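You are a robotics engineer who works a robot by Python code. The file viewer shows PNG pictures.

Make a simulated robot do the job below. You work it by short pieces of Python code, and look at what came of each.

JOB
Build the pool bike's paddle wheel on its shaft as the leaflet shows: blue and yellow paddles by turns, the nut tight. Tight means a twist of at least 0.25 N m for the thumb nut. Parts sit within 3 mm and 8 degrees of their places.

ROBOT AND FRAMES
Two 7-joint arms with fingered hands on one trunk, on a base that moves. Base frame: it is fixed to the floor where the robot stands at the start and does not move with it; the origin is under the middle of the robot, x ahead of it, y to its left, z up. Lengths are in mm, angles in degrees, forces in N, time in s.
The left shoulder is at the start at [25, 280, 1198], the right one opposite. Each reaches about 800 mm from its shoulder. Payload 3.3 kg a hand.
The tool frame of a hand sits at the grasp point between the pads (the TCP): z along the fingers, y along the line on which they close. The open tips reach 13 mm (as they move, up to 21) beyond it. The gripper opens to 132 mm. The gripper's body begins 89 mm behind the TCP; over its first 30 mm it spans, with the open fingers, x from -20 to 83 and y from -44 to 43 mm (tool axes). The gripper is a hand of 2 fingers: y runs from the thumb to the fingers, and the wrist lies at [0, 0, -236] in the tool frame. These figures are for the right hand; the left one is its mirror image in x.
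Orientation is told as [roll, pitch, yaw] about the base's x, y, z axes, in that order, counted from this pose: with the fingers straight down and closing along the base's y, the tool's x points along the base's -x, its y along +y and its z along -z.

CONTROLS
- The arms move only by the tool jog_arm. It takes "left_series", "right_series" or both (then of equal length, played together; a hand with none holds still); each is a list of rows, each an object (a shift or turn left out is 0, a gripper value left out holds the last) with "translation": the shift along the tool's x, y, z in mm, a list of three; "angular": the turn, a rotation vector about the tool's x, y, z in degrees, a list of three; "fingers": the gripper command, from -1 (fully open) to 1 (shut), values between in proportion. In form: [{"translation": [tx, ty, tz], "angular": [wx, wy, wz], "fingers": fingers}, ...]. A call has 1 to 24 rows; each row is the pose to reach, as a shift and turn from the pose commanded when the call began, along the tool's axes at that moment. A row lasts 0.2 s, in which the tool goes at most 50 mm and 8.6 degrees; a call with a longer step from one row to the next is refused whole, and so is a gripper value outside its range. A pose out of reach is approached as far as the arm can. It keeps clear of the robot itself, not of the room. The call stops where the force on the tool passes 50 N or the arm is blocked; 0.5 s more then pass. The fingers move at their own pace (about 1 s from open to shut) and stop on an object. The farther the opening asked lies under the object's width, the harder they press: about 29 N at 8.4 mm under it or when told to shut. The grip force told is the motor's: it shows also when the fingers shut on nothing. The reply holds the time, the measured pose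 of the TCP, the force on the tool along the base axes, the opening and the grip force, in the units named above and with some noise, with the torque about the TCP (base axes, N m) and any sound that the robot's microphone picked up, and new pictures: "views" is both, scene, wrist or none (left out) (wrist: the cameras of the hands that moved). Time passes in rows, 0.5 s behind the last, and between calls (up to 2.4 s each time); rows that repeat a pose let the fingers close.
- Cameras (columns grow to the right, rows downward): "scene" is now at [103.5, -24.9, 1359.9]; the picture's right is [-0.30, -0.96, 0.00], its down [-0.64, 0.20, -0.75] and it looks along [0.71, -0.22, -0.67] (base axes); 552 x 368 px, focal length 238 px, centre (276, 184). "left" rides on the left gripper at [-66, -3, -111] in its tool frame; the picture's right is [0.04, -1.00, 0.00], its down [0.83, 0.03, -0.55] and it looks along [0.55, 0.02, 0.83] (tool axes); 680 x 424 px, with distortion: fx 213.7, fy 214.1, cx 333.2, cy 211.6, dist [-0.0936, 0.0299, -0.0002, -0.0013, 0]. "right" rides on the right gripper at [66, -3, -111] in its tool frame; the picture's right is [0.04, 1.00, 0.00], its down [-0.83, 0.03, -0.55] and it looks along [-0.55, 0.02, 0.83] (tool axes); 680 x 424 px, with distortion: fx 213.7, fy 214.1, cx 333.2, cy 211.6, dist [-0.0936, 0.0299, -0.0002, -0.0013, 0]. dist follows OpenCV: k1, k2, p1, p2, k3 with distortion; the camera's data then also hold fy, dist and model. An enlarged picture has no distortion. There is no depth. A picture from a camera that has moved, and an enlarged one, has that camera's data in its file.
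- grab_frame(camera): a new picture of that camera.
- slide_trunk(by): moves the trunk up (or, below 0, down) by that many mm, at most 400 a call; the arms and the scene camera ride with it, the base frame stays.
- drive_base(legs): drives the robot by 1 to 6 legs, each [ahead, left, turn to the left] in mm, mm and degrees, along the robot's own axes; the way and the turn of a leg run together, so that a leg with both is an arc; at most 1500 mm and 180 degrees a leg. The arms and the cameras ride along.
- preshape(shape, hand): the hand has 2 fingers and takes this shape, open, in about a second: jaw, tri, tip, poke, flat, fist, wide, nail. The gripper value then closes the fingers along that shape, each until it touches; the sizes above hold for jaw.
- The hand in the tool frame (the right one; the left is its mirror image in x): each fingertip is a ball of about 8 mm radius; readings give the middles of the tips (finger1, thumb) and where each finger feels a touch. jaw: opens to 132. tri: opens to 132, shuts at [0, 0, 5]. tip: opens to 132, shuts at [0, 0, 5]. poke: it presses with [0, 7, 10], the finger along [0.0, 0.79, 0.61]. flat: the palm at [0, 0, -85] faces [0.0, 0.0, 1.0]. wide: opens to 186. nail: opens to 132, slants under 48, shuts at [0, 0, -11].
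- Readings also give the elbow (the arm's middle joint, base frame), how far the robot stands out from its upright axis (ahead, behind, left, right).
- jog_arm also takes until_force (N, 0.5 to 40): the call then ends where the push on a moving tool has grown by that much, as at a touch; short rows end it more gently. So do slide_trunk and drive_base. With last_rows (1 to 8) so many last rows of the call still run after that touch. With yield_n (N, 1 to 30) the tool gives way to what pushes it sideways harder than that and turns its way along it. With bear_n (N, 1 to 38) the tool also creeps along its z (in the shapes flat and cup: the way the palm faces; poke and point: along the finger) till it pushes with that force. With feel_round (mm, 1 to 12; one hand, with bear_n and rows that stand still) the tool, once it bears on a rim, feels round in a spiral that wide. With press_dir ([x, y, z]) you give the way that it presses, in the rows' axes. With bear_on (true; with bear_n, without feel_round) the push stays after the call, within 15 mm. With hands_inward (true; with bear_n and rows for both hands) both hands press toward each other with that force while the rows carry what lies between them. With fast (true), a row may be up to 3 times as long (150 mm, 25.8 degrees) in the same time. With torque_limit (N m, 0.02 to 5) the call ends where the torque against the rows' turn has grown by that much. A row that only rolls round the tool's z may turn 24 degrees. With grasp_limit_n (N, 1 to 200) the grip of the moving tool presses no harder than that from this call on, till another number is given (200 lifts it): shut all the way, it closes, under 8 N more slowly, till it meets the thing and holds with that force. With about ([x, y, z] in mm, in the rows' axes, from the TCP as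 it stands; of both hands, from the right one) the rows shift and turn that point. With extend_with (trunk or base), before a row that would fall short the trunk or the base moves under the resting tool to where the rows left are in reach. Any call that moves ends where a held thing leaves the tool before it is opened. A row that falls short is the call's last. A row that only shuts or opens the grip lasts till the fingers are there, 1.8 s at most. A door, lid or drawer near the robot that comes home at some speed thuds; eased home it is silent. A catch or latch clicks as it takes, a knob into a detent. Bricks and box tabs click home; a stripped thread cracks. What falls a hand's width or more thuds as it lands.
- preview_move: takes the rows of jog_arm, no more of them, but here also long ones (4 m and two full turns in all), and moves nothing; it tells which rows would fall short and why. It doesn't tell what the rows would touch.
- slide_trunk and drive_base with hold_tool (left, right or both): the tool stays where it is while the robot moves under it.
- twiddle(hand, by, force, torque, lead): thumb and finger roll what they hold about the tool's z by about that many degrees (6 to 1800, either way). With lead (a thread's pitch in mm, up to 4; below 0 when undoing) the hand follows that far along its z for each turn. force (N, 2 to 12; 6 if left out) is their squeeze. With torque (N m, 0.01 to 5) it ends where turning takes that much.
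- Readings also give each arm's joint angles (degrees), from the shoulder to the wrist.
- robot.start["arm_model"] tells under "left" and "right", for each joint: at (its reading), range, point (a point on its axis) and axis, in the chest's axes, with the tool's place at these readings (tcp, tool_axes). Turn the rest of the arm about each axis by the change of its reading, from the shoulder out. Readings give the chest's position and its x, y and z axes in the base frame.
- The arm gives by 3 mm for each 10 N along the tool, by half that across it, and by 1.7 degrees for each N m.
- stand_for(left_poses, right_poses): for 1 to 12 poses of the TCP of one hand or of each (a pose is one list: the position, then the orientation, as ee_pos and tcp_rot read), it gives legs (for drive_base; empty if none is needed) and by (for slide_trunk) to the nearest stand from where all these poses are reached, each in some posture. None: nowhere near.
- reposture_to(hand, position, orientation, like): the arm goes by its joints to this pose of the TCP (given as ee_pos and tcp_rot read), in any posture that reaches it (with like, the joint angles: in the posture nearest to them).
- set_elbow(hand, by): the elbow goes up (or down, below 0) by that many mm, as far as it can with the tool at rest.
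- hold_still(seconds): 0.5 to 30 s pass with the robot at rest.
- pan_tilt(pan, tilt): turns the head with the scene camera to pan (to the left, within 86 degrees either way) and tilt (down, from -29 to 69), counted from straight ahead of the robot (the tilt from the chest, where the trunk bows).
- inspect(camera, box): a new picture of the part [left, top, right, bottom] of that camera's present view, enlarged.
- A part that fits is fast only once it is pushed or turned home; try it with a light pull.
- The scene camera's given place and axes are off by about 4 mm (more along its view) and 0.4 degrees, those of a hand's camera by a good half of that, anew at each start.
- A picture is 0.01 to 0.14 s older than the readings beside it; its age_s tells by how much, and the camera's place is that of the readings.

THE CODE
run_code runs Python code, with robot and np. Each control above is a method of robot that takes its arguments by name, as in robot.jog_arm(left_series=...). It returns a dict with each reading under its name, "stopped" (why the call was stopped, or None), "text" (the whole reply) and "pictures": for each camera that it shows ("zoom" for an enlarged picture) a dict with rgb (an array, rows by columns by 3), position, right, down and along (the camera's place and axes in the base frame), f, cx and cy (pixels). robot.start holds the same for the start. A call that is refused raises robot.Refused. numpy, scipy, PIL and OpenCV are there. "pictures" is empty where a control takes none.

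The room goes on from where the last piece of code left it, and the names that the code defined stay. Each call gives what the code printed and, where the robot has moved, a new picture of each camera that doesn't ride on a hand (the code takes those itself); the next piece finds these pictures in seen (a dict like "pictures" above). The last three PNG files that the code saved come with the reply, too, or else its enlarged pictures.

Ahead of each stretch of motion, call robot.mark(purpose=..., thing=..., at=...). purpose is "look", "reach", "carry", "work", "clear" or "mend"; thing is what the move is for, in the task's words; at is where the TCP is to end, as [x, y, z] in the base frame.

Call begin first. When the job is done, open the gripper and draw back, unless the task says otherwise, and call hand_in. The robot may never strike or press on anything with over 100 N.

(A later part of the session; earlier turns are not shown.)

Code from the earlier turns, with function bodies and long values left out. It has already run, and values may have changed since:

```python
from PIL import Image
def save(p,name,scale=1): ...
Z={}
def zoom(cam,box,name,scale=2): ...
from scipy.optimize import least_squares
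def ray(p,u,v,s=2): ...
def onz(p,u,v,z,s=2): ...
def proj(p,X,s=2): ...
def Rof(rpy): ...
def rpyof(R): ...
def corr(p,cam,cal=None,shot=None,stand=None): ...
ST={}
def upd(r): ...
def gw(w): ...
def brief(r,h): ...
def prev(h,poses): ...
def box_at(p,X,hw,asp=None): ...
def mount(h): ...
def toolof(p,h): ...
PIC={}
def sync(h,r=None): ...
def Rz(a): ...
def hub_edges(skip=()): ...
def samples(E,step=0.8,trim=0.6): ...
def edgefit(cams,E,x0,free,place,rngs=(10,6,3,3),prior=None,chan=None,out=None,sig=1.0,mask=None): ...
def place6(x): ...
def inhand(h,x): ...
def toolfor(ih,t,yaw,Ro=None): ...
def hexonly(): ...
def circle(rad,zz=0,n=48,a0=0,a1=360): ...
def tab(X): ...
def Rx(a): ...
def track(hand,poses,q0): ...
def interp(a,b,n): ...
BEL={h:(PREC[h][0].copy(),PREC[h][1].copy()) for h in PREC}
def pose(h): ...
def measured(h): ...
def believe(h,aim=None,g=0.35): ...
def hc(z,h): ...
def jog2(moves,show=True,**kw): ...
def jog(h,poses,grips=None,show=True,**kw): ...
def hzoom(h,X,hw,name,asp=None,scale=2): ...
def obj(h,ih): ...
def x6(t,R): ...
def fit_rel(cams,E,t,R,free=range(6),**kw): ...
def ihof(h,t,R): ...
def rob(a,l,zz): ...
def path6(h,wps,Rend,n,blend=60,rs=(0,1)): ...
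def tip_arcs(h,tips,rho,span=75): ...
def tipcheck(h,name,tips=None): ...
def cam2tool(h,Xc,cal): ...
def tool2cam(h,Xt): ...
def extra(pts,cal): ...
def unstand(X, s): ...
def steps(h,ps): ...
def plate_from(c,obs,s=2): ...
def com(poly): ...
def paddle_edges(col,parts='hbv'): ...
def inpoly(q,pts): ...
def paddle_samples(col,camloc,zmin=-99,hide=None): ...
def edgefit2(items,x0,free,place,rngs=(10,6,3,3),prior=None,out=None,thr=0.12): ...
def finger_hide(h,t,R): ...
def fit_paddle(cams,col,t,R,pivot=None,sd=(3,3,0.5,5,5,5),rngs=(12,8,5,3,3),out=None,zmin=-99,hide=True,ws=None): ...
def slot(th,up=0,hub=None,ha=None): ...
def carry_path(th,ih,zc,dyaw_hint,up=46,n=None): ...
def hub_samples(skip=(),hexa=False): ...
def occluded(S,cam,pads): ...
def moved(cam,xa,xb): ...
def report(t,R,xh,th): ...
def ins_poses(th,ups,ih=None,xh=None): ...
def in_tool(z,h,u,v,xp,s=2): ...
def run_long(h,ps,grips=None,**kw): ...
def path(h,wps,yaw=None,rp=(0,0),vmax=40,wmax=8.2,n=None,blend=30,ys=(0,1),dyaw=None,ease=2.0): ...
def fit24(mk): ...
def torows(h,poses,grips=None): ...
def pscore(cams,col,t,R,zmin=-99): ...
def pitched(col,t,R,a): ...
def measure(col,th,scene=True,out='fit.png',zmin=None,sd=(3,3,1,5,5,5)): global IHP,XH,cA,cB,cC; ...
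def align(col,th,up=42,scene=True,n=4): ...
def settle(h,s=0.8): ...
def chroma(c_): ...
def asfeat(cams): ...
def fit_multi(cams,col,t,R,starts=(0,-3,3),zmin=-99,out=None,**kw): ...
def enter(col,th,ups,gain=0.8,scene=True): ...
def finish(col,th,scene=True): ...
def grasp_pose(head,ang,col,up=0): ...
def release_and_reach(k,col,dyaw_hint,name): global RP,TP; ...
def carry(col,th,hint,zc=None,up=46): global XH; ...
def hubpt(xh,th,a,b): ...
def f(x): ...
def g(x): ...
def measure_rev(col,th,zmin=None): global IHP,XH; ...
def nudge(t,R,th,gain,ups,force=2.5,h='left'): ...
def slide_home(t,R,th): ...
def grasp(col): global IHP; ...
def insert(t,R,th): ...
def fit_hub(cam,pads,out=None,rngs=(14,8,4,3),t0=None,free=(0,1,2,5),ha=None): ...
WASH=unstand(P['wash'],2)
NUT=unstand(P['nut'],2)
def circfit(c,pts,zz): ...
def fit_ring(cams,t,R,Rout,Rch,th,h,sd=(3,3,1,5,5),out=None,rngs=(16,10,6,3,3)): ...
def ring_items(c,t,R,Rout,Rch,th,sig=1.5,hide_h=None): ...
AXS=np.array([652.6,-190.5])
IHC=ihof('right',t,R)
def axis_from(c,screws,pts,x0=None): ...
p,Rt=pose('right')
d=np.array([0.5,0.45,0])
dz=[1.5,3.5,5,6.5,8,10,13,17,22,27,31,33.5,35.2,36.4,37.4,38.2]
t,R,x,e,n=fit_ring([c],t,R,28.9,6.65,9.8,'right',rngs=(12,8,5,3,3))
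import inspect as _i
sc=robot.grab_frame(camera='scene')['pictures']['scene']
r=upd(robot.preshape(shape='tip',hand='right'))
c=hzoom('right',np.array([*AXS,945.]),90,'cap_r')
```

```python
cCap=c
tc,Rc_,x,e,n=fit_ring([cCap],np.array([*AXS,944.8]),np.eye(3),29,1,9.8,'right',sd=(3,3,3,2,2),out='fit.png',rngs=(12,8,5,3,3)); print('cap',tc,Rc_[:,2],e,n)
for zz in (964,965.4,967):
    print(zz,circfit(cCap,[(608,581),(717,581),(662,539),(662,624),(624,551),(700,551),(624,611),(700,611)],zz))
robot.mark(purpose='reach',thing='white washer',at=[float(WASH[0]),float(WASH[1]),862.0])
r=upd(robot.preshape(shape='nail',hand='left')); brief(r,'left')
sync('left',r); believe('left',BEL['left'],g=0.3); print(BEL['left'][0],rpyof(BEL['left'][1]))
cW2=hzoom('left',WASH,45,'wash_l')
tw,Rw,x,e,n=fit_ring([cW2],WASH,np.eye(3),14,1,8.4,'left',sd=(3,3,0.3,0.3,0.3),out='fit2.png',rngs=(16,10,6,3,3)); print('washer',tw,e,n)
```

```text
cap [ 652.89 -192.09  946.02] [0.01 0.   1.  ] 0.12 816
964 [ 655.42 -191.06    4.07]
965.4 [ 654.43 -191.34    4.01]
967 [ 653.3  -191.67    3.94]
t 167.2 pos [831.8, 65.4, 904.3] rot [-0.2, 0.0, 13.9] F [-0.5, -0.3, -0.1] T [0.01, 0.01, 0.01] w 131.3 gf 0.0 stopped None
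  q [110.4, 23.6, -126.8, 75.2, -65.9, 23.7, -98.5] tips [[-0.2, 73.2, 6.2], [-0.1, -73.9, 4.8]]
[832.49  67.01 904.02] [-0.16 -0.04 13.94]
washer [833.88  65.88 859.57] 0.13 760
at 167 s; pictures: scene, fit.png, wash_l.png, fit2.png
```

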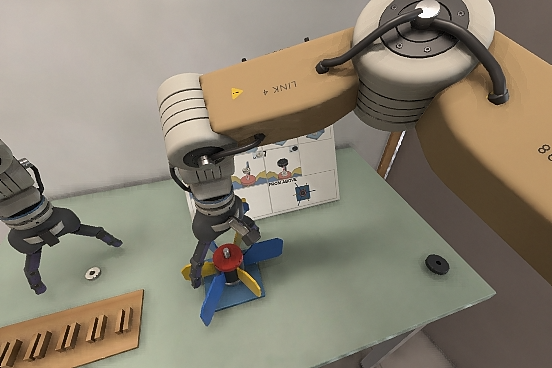

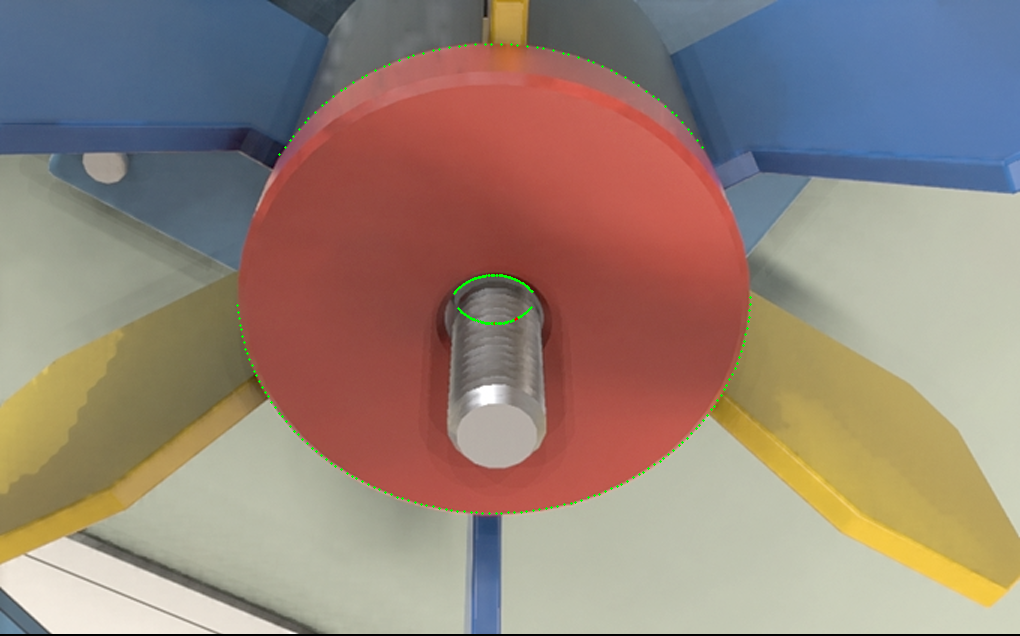

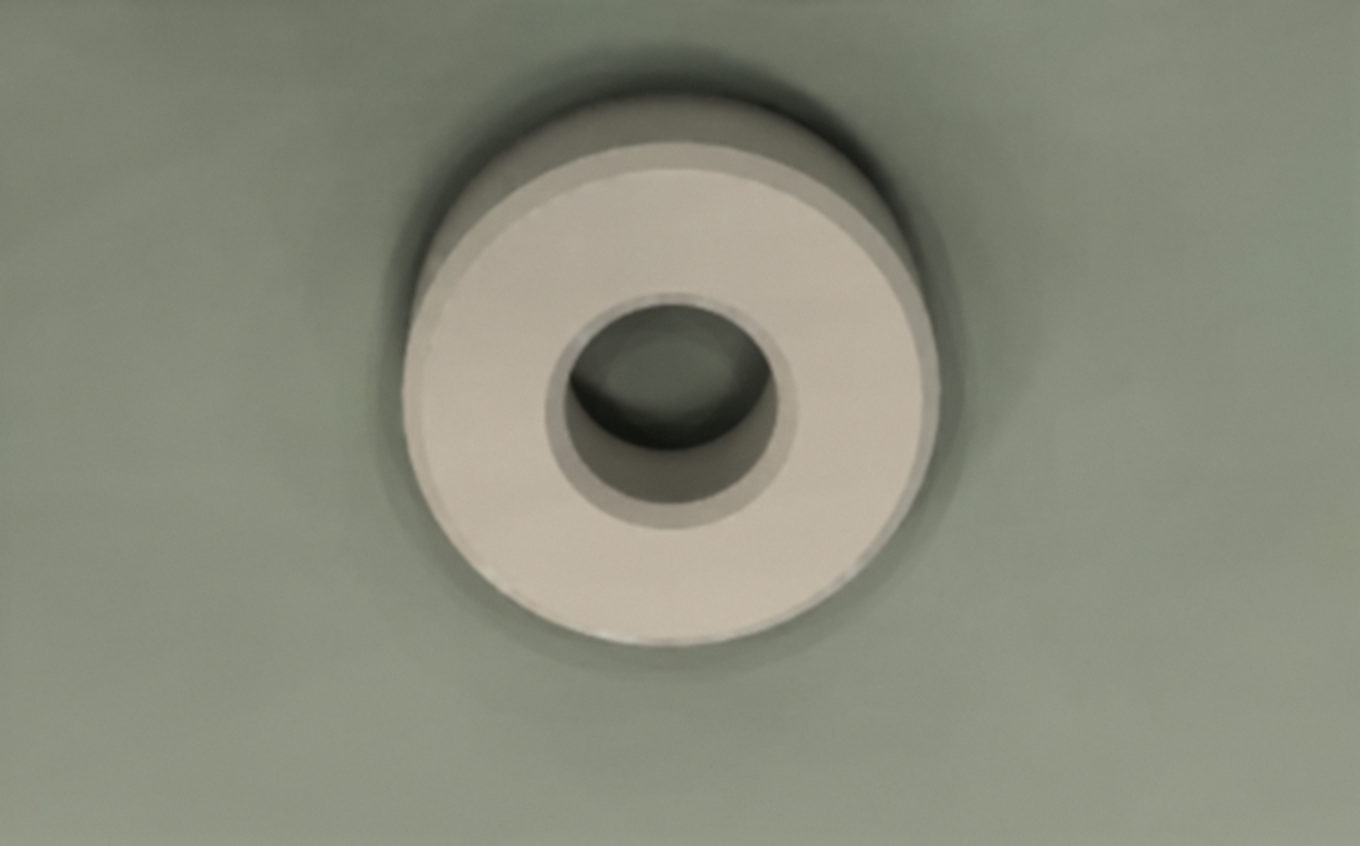

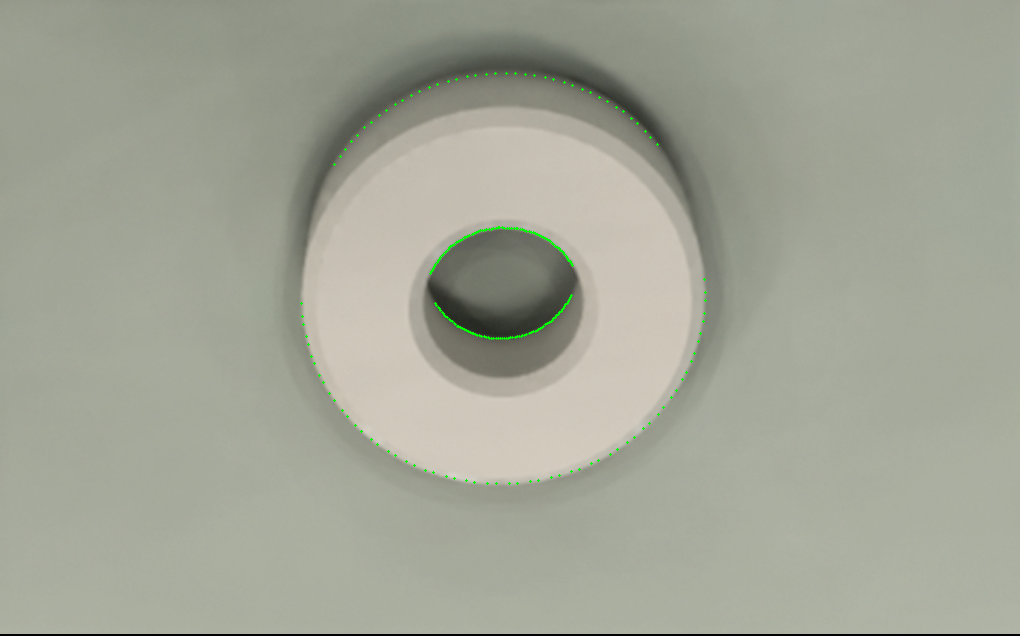

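```python
WASH=np.array([833.6,65.8,858.7])
pr_,_=pose('right')
psR=path('right',[[pr_[0],pr_[1],1020],[540,-390,1010],[NUT[0],NUT[1],915]],yaw=-16,vmax=42,blend=45,ys=(0.15,0.9))
N=len(psR); print(N,steps('right',psR))
psL=path('left',[[WASH[0],WASH[1],870.]],yaw=14,n=N)
gR=[-1]*3+[gw(68)]*(N-3); gL=[gw(38)]*N
print(np.array([p for p,_ in psR])); 
robot.mark(purpose='reach',thing='thumb nut (right hand) and white washer (left hand)',at=[float(NUT[0]),float(NUT[1]),915.0])
r=jog2({'right':(psR,gR),'left':(psL,gL)})
cN1=hzoom('right',NUT,60,'nut_r'); cW3=hzoom('left',WASH,75,'wash_l')
```

```text
15 (np.float64(40.859579532643004), np.float64(3.0087969806248016))
[[ 652.56 -192.9   959.84]
 [ 652.14 -193.64  992.47]
 [ 638.   -218.39 1017.34]
 [ 617.77 -253.82 1016.91]
 [ 597.53 -289.27 1015.11]
 [ 577.28 -324.71 1013.31]
 [ 557.04 -360.14 1011.28]
 [ 536.82 -395.   1004.77]
 [ 517.03 -428.4   992.16]
 [ 497.55 -460.97  977.03]
 [ 478.07 -493.55  961.9 ]
 [ 458.58 -526.12  946.77]
 [ 439.1  -558.69  931.64]
 [ 423.51 -584.75  919.54]
 [ 417.67 -594.52  915.  ]]
t 171.4 pos [419.3, -593.9, 914.1] rot [0.2, -0.2, -15.7] F [0.2, -0.5, 0.2] T [0.02, -0.04, 0.0] w 67.8 gf 0.0 stopped None
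  q [135.8, 78.9, -134.9, 123.3, -84.4, 5.7, 40.7] tips [[0.5, 41.9, 4.6], [0.1, -42.8, 5.2]]
  | left joints allow a turn about the tool's z of: [80.0, -280.0]
  | right joints allow a turn about the tool's z of: [130.0, -210.0]
  cam [ 419.84 -593.18  913.7 ] believed [ 418.33 -594.18  914.61] [  0.06  -0.08 -15.93] aim [ 417.67 -594.52  915.  ]
t 171.4 pos [833.5, 63.1, 869.7] rot [-0.1, -0.1, 13.9] F [-0.1, 0.7, -0.1] T [0.01, -0.02, 0.02] w 38.8 gf 0.2 stopped None
  q [104.2, 23.2, -125.0, 71.8, -64.6, 20.0, -100.0] tips [[0.3, 27.1, -11.3], [0.1, -26.5, -11.4]]
  | left joints allow a turn about the tool's z of: [80.0, -280.0]
  | right joints allow a turn about the tool's z of: [130.0, -210.0]
  cam [831.59  63.39 871.04] believed [833.23  64.9  870.13] [-0.01 -0.05 13.97] aim [833.6  65.8 870. ]
at 171 s; pictures: scene, nut_r.png, wash_l.png
```

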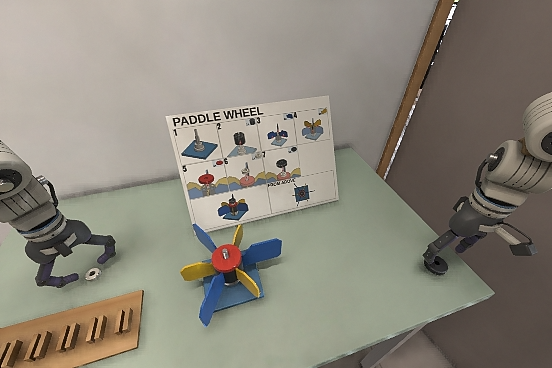

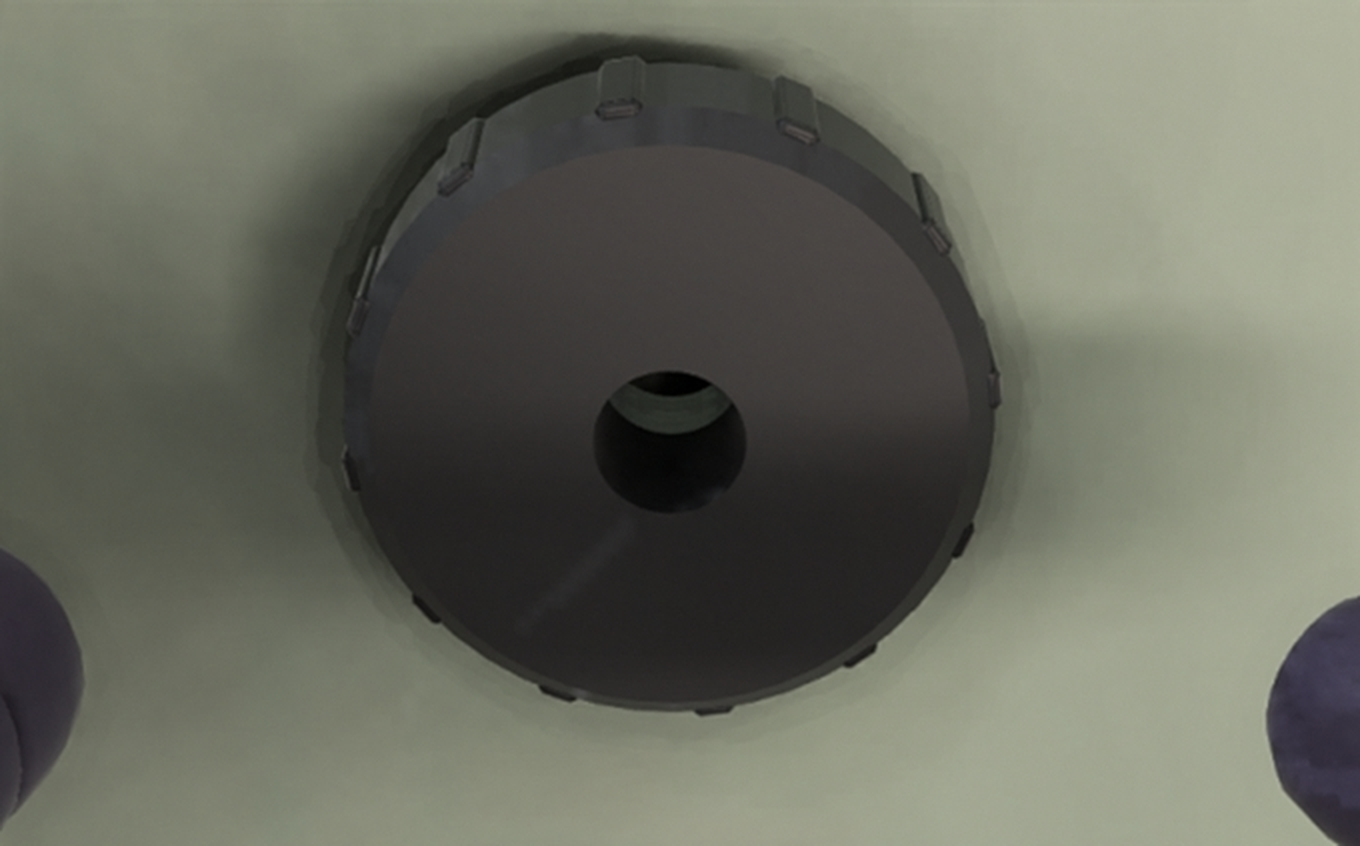

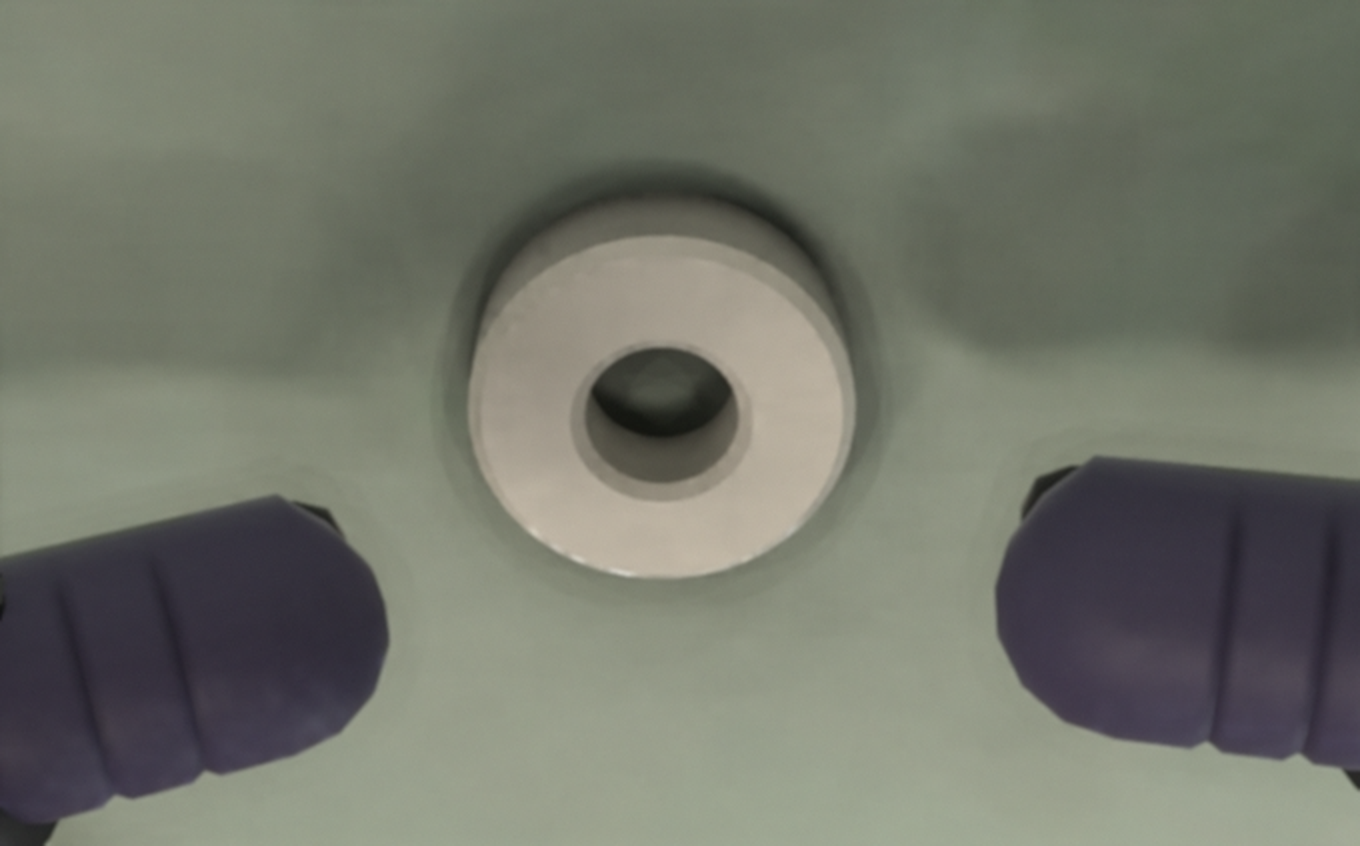

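```python
tw,Rw,x,e,n=fit_ring([cW3],WASH,np.eye(3),14,1,8.4,'left',sd=(3,3,2,0.3,0.3),rngs=(24,16,10,6,3,3)); print('washer',tw,e,n,'in tool',ihof('left',tw,np.eye(3))[1])
p,R=pose('left')
print('tips px',proj(cW3,np.array([p+R@np.array(t_) for t_ in ST['left_fingertips']])))
zoom('scene',[185,140,315,215],'leaf'); zoom('scene',[175,215,295,330],'wheel')
prev('left',[(np.array([WASH[0],WASH[1],985]),Rof([0,0,14])),(np.array([*AXS,975]),Rof([0,0,14])),(np.array([*AXS,942]),Rof([0,0,14]))])
prev('left',[(np.array([WASH[0],WASH[1],985]),Rof([0,0,14])),(np.array([*AXS,975]),Rof([0,0,-46])),(np.array([*AXS,942]),Rof([0,0,-46]))])
```

```text
washer [834.14  67.05 859.43] 0.11 760 in tool [-1.39  1.86 10.7 ]
tips px [[ 262.76  629.82]
 [1119.18  597.09]]
every row is in reach
left fingertips at the last pose, as now bent (base frame): [[645.0, -166.0, 953.0], [658.0, -218.0, 953.0]]
left hand would fall short: row 2 (row 2: the arm would meet the robot's body; short by 9.0 mm and 2.0 degrees; another posture of the arm reaches the last pose; with extend_with the robot looks for a place from which the rows are in reach)
left fingertips at the last pose, as now bent (base frame): [[671.0, -173.0, 953.0], [632.0, -211.0, 953.0]]
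at 171 s; pictures: scene, leaf.png, wheel.png
```

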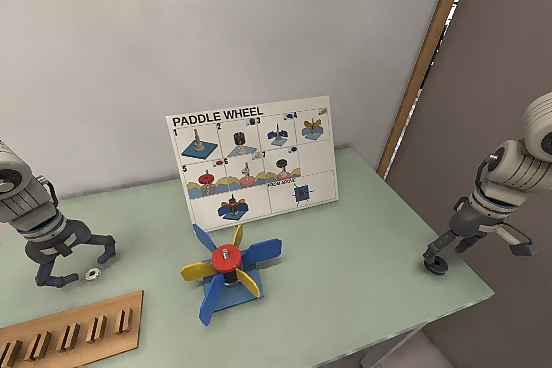

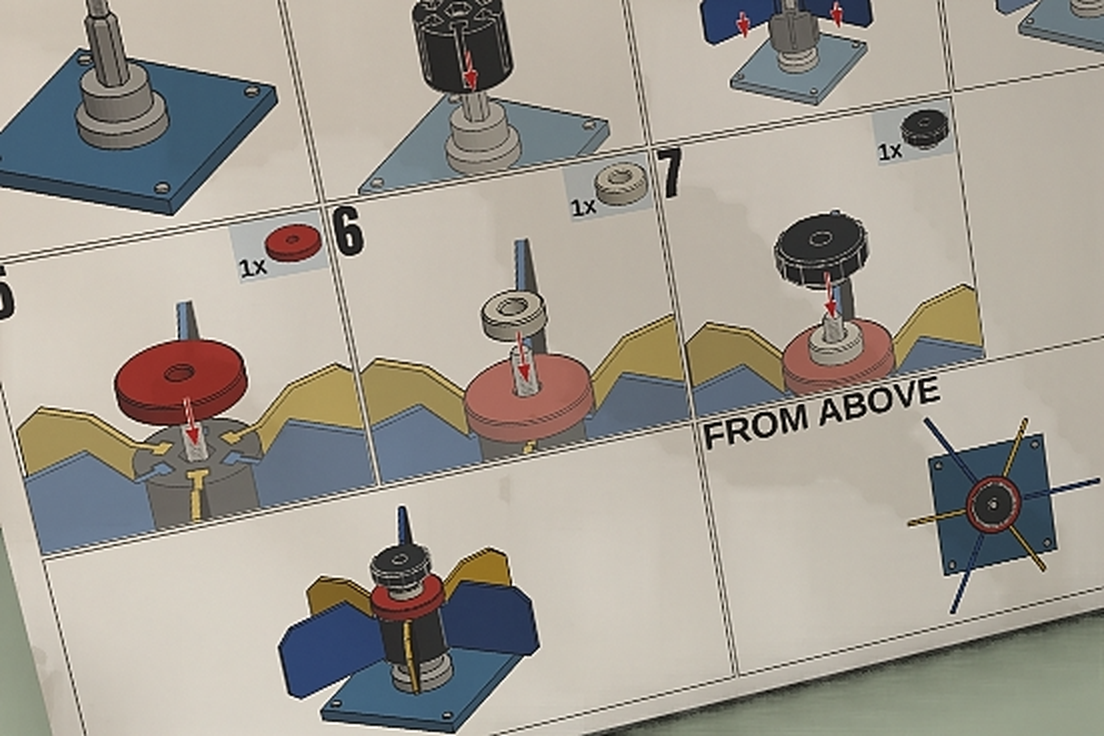

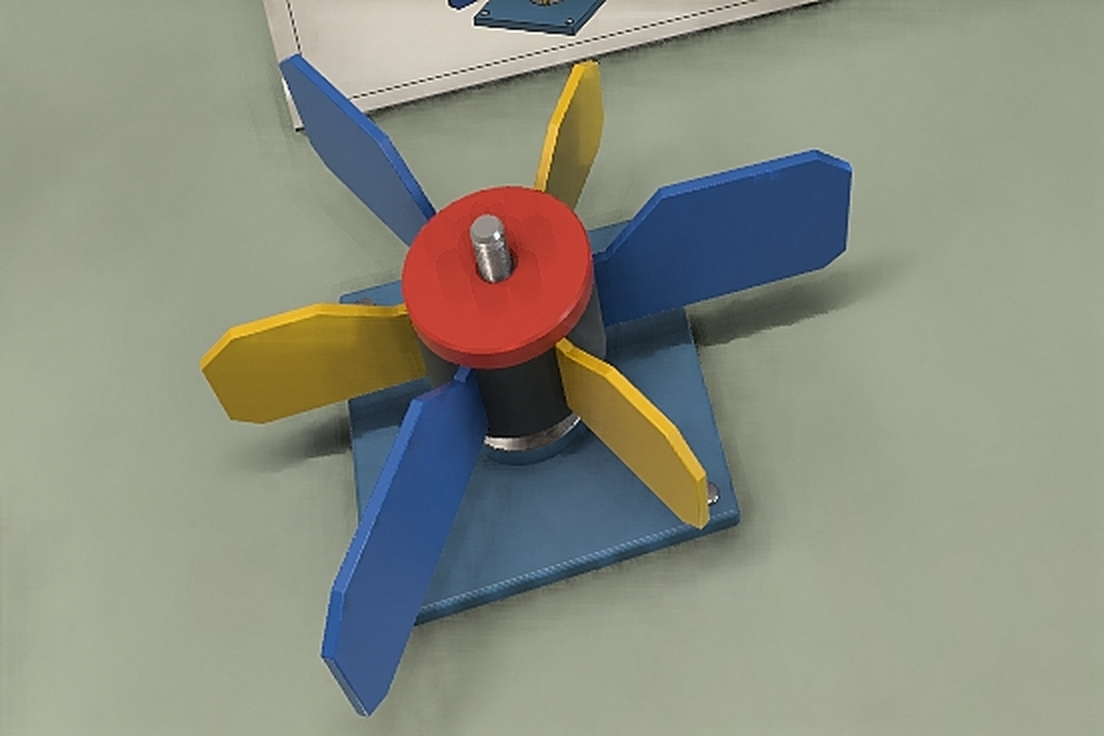

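```python
p,R=pose('left'); d=R@np.array([-1.3,1.7,0])
zs_=[865,860,855.5,852,850,848.5,847,845.5,844]
ps=[(np.array([p[0]+d[0]*min(1,(i+1)/2),p[1]+d[1]*min(1,(i+1)/2),z_]),R) for i,z_ in enumerate(zs_)]
robot.mark(purpose='reach',thing='white washer',at=[float(ps[-1][0][0]),float(ps[-1][0][1]),848.0])
r=jog('left',ps,until_force=2.5)
cW4=hzoom('left',WASH,75,'wash_l')
tw,Rw,x,e,n=fit_ring([cW4],tw,np.eye(3),14,1,8.4,'left',sd=(3,3,2,0.3,0.3),rngs=(24,16,10,6,3,3)); print('washer',tw,e,n,'in tool',ihof('left',tw,np.eye(3))[1])
```

```text
t 173.8 pos [832.9, 66.5, 847.0] rot [-0.1, -0.1, 14.0] F [0.1, 0.8, 2.2] T [0.0, 0.0, -0.01] w 37.9 gf 0.1 stopped stopped in row 9 (left hand): the force on the tool changed by as much as was asked; the commanded pose now lies on the row's line, as far along as the tool got
  q [101.2, 23.0, -125.6, 70.3, -62.4, 18.6, -100.4] tips [[0.3, 27.1, -11.3], [0.1, -26.5, -11.4]]
  | left_touch: [[0.8, 23.1, -3.3], -]
  | left joints allow a turn about the tool's z of: [80.0, -280.0]
  | stopped in row 9 (left hand): the force on the tool changed by as much as was asked; the commanded pose now lies on the row's line, as far along as the tool got
  cam [832.55  66.22 847.83] believed [832.72  66.36 847.41] [-0.05 -0.09 13.96] aim [834.08  66.87 844.  ]
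washer [833.43  66.18 860.15] 0.16 740 in tool [ -0.66  -0.36 -12.73]
at 174 s; pictures: scene, wash_l.png
```

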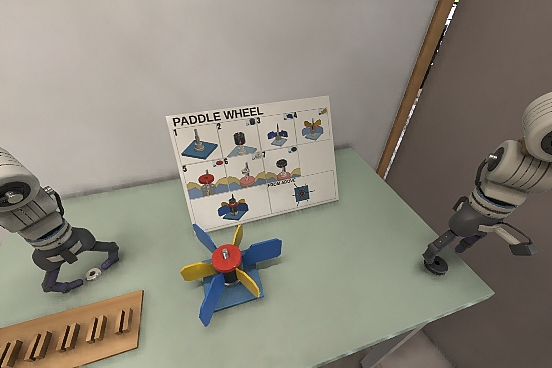

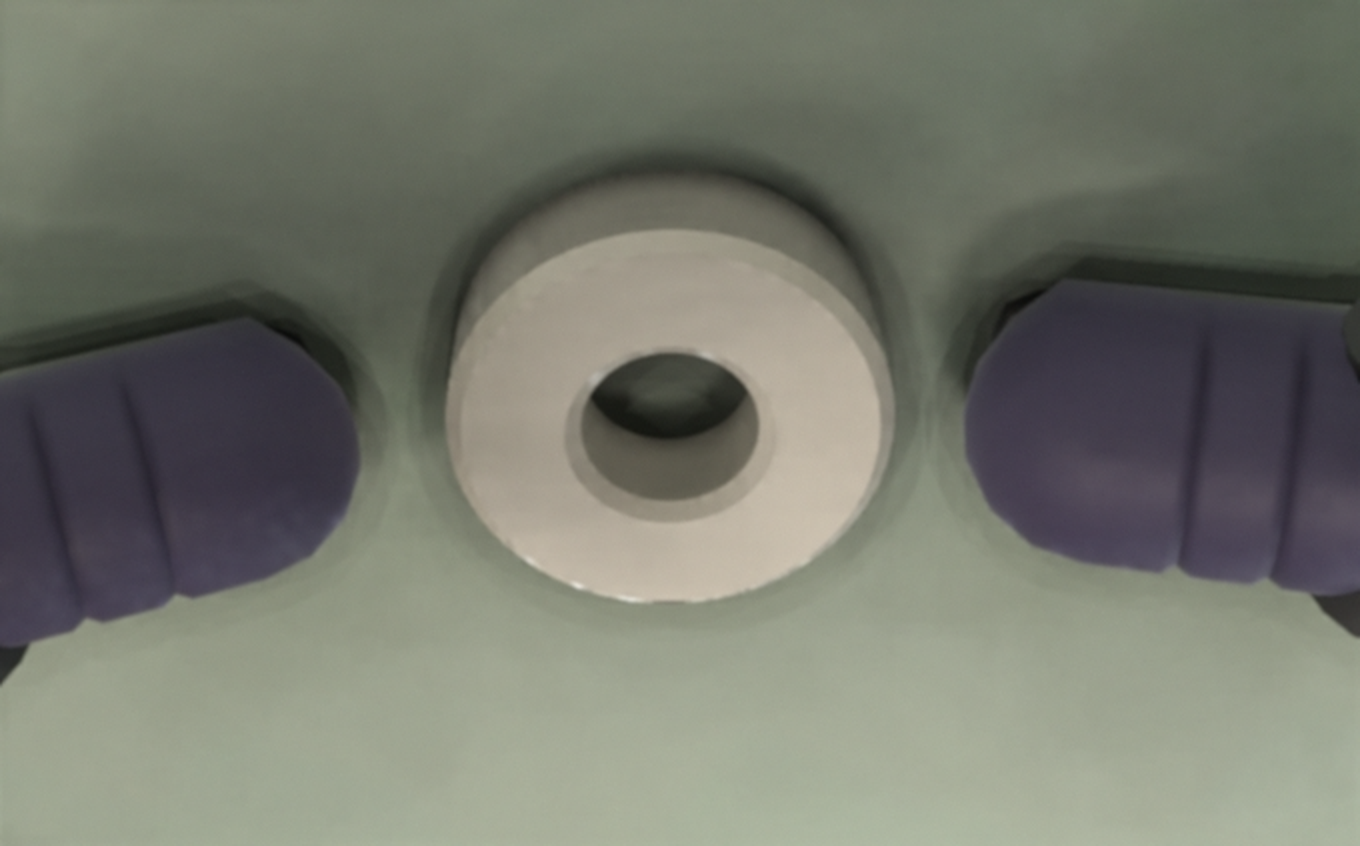

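```python
p,R=pose('left')
robot.mark(purpose='reach',thing='white washer',at=[float(v) for v in p])
r=jog('left',[(p,R)],[1.0],grasp_limit_n=5,bear_n=3)
cW5=hzoom('left',WASH,75,'wash_a')
tw,Rw,x,e,n=fit_ring([cW5],tw,np.eye(3),14,1,8.4,'left',sd=(3,3,2,3,3),rngs=(16,10,6,3,3)); print('washer',tw,Rw[:,2],e,n,'in tool',ihof('left',tw,np.eye(3))[1])
if 17<r['left_grip_width']<31:
    IHW=ihof('left',tw,Rw); p,R=pose('left')
    robot.mark(purpose='carry',thing='white washer',at=[AXS[0],AXS[1],942.0])
    r=jog('left',[(p+[0,0,dz_],R) for dz_ in (4,11,19,27)])
    t_,R_=obj('left',IHW); cW6=hzoom('left',t_,75,'wash_b')
    t2,R2,x,e,n=fit_ring([cW6],t_,R_,14,1,8.4,'left',sd=(3,3,2,6,6),rngs=(16,10,6,3,3),out='fit.png'); print('washer',t2,R2[:,2],x,e,n,'in tool',ihof('left',t2,R2)[1])
```

```text
t 175.1 pos [834.3, 64.4, 845.6] rot [-0.1, -0.1, 13.9] F [-0.7, -0.7, 1.4] T [-0.04, 0.02, 0.03] w 24.3 gf 5.1 stopped None
  q [101.0, 23.0, -125.6, 70.1, -62.2, 18.6, -100.5] tips [[-0.4, 18.5, -11.7], [-0.1, -21.6, -12.1]]
  | left_touch: [[0.5, 12.8, -9.6], [0.1, -16.1, -9.5]]
  | left joints allow a turn about the tool's z of: [80.0, -280.0]
  cam [832.8   65.36 846.57] believed [833.55  64.88 846.09] [-0.13 -0.11 13.89] aim [832.72  66.36 847.41]
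washer [835.09  64.1  860.8 ] [-0.04 -0.01  1.  ] 0.1 720 in tool [ -1.34  -1.17 -14.71]
t 176.3 pos [832.2, 65.3, 872.4] rot [-0.2, -0.1, 14.0] F [0.2, 1.1, 0.0] T [0.0, -0.02, 0.02] w 24.0 gf 5.4 stopped None
  q [104.4, 23.9, -124.7, 72.4, -64.9, 19.8, -100.2] tips [[-0.4, 18.5, -11.7], [-0.1, -21.6, -12.1]]
  | left_touch: [[0.2, 12.4, -10.8], [-0.3, -14.9, -11.5]]
  | left joints allow a turn about the tool's z of: [80.0, -280.0]
  cam [831.74  66.38 872.23] believed [833.    65.22 872.82] [-0.13 -0.12 13.92] aim [833.55  64.88 873.09]
washer [834.81  64.99 887.18] [-0. -0.  1.] [ 0.26  0.56 -0.37 -0.48  2.06] 0.08 714 in tool [ -1.73  -0.69 -14.36]
at 176 s; pictures: scene, wash_a.png, wash_b.png, fit.png
```

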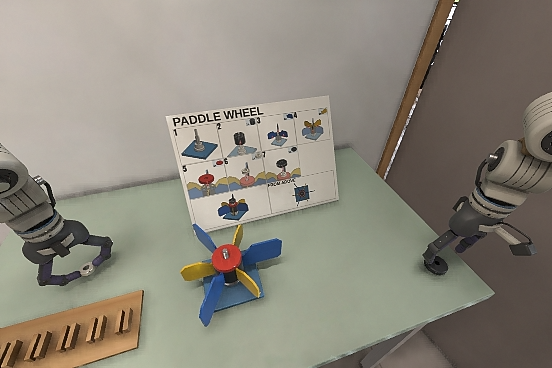

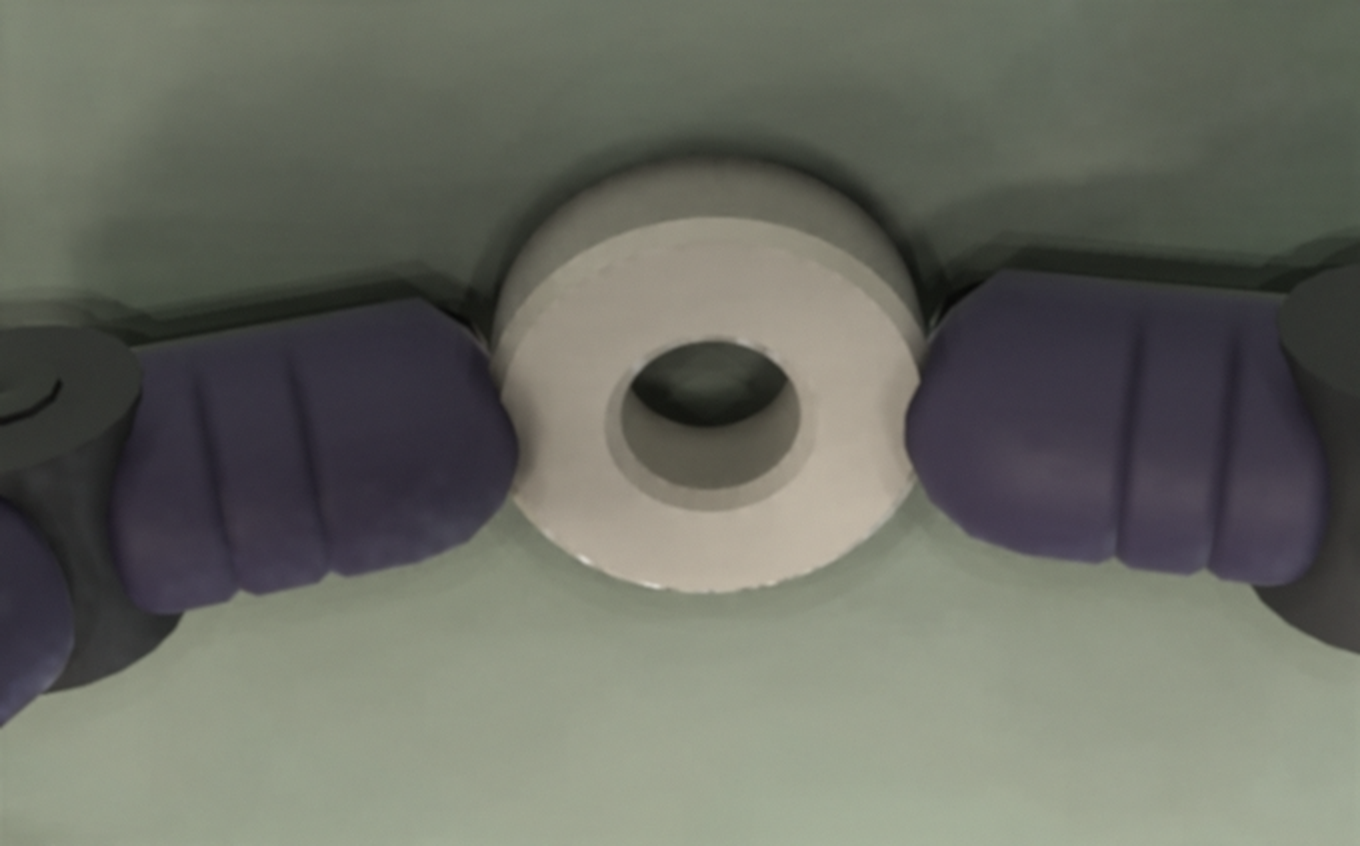

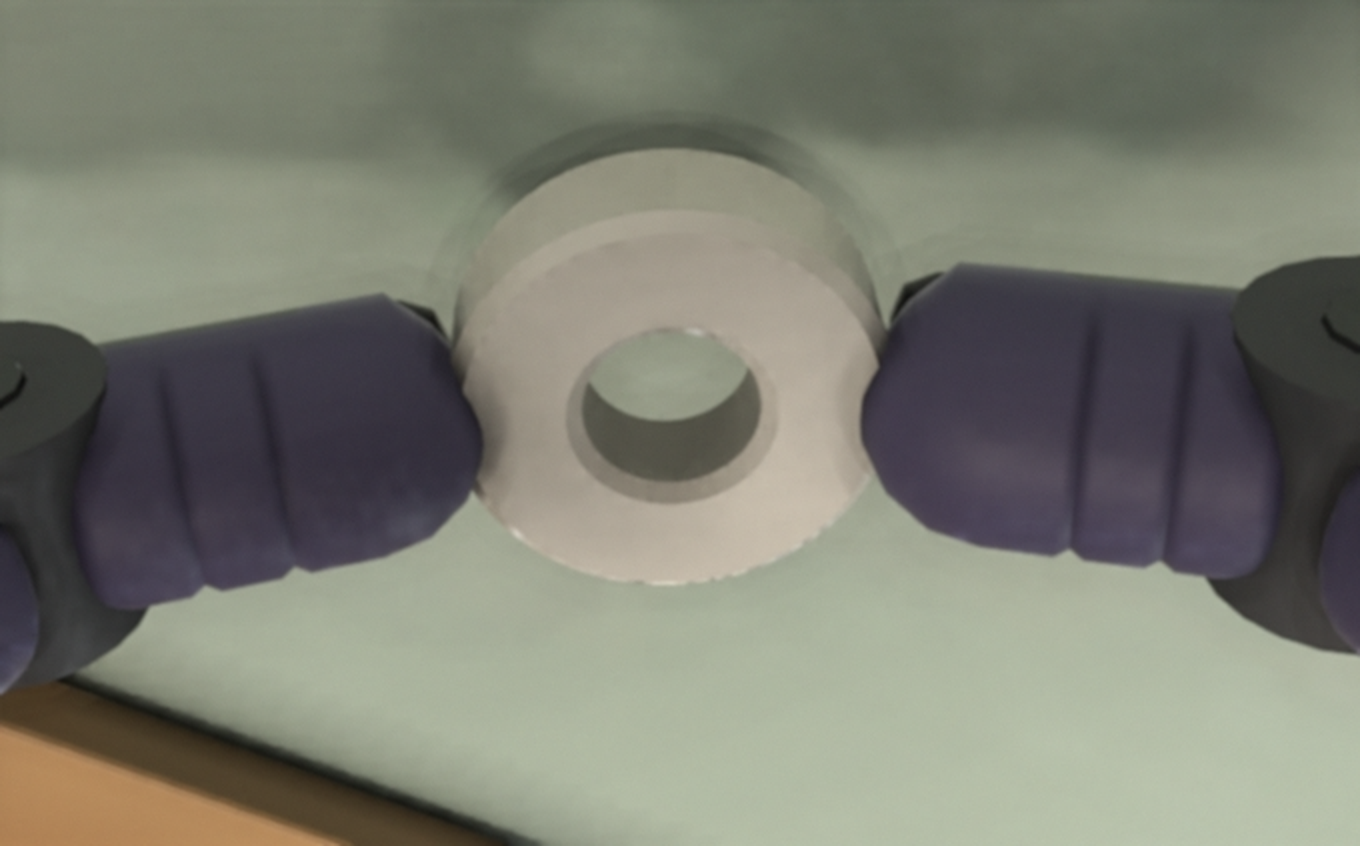

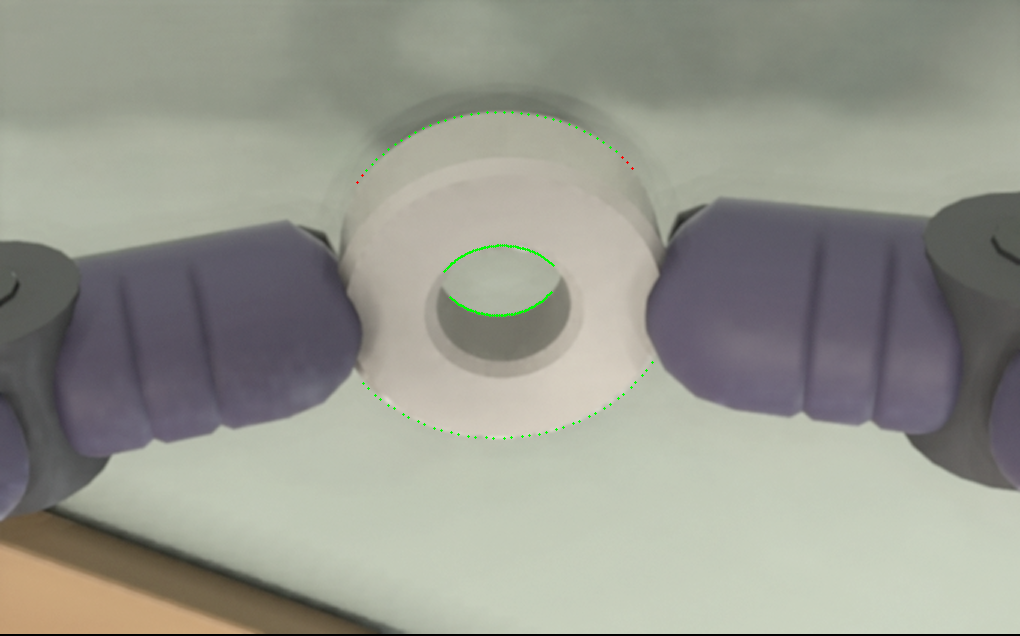

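```python
IHW=ihof('left',t2,R2)
hole=[(594,442),(746,442),(670,371),(670,513),(616,392),(724,392)]
inner=[(668,145),(969,410),(370,410),(668,700),(500,196),(850,205)]
for zz in (868,870,872,874):
    print(zz,circfit(cN1,hole,zz),circfit(cN1,inner[:4],zz),circfit(cN1,[(668,107),(995,410),(343,410),(668,711)],zz-2))
im=np.clip(255*(np.asarray(cN1['rgb'])/255.)**0.5,0,255).astype(np.uint8); Image.fromarray(im).resize((1360,846),Image.LANCZOS).save('nut_g.png')
sc=robot.grab_frame(camera='scene')['pictures']['scene']
z=zoom('scene',[410,245,464,281],'nut_s'); im=np.clip(255*(np.asarray(z['rgb'])/255.)**0.55,0,255).astype(np.uint8); Image.fromarray(im).resize((1104,736),Image.LANCZOS).save('nut_s.png')
for off,zz in ((0,985),(8,980),(12,975)):
    tgt=np.array([*AXS,zz])+Rof([0,0,14])@[off+1.7,0.7,0]
    print(off,zz,tgt); prev('left',[(np.array([800,20,985]),Rof([0,0,14])),(np.array([700,-120,985]),Rof([0,0,14])),(tgt,Rof([0,0,14]))])
```

```text
868 [ 420.28 -595.95    5.53] [ 420.15 -595.93   21.61] [ 420.22 -596.01   23.69]
870 [ 419.42 -595.71    5.46] [ 419.29 -595.7    21.34] [ 419.38 -595.78   23.4 ]
872 [ 418.56 -595.48    5.39] [ 418.44 -595.46   21.07] [ 418.53 -595.55   23.11]
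874 [ 417.71 -595.24    5.32] [ 417.58 -595.23   20.79] [ 417.69 -595.32   22.81]
0 985 [ 650.78 -190.23  985.  ]
every row is in reach
left fingertips at the last pose, as now bent (base frame): [[647.0, -173.0, 996.0], [657.0, -211.0, 996.0]]
8 980 [ 643.02 -192.17  980.  ]
every row is in reach
left fingertips at the last pose, as now bent (base frame): [[639.0, -175.0, 991.0], [649.0, -213.0, 991.0]]
12 975 [ 639.14 -193.14  975.  ]
every row is in reach
left fingertips at the last pose, as now bent (base frame): [[635.0, -176.0, 986.0], [645.0, -214.0, 986.0]]
at 176 s; pictures: scene, nut_g.png, nut_s.png
```

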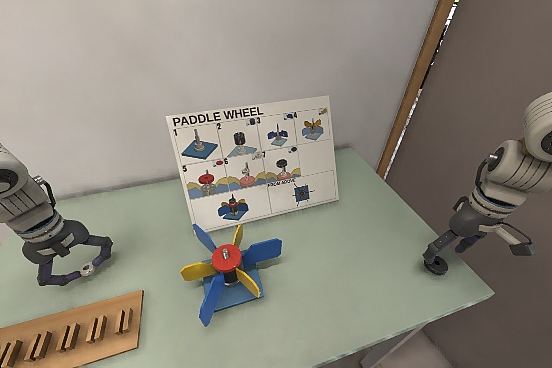

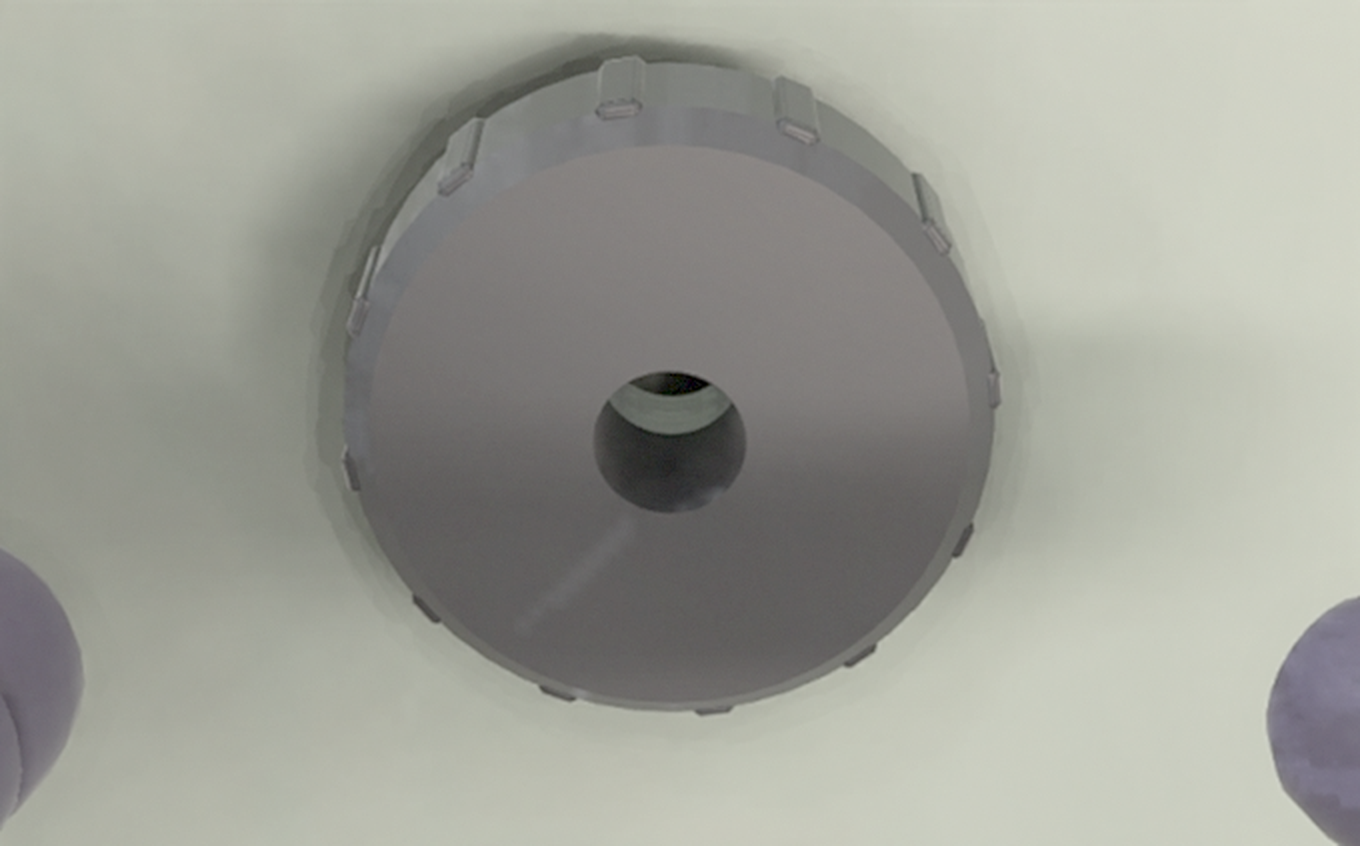

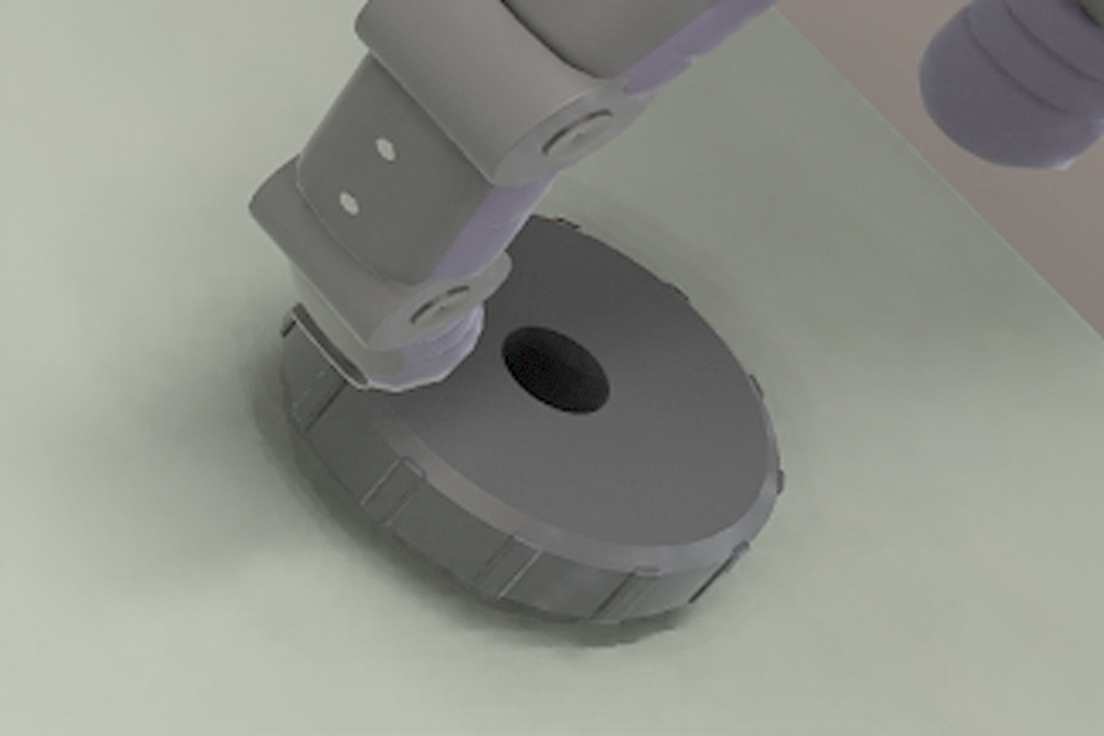

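```python
cs_=corr(Z['nut_s'],'scene')
o1,d1=ray(cs_,556,370,2); o2,d2=ray(cN1,670,441,2)
A=np.c_[d1,-d2]; s_=np.linalg.lstsq(A,o2-o1,rcond=None)[0]; print(o1+s_[0]*d1,o2+s_[1]*d2)
# check of the scene camera on the thread tip and the cap
cw_=corr(Z['wheel'],'scene'); print('tip by scene',[onz(cw_,487,228,zz) for zz in (965,967)])
# depths in the bore and of the rim, from the hand picture
for top in (872,):
    cen=circfit(cN1,hole,top); cen3=np.array([cen[0],cen[1],top]); u=cen3-cN1['position']; u[2]=0; u/=np.linalg.norm(u)
    for nm,v_,rr in (('bore1',434,cen[2]),('bore2',396,cen[2]),('rim top',107,-23.1),('rim bottom',63,-23.1)):
        zz=least_squares(lambda z_:proj(cN1,[*(cen3+u*rr)[:2],z_[0]])[0][1]-v_,[860]).x; print(nm,zz)
# rim in the scene picture
for zz in (872,870,858,856,850.2): print(zz,proj(cs_,np.array([[cen[0]+23.1*np.cos(a),cen[1]+23.1*np.sin(a),zz] for a in np.radians([100,160])])).round().tolist())
```

```text
[ 418.39 -595.36  870.61] [ 418.89 -595.58  870.85]
tip by scene [array([ 652.56, -190.37,  965.  ]), array([ 651.23, -190.06,  967.  ])]
bore1 [858.14]
bore2 [850.75]
rim top [870.16]
rim bottom [859.72]
872 [[482.0, 495.0], [716.0, 551.0]]
870 [[474.0, 504.0], [708.0, 560.0]]
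858 [[426.0, 559.0], [656.0, 615.0]]
856 [[418.0, 568.0], [647.0, 624.0]]
850.2 [[395.0, 594.0], [623.0, 650.0]]
at 176 s; pictures: none, as the robot has not moved
```

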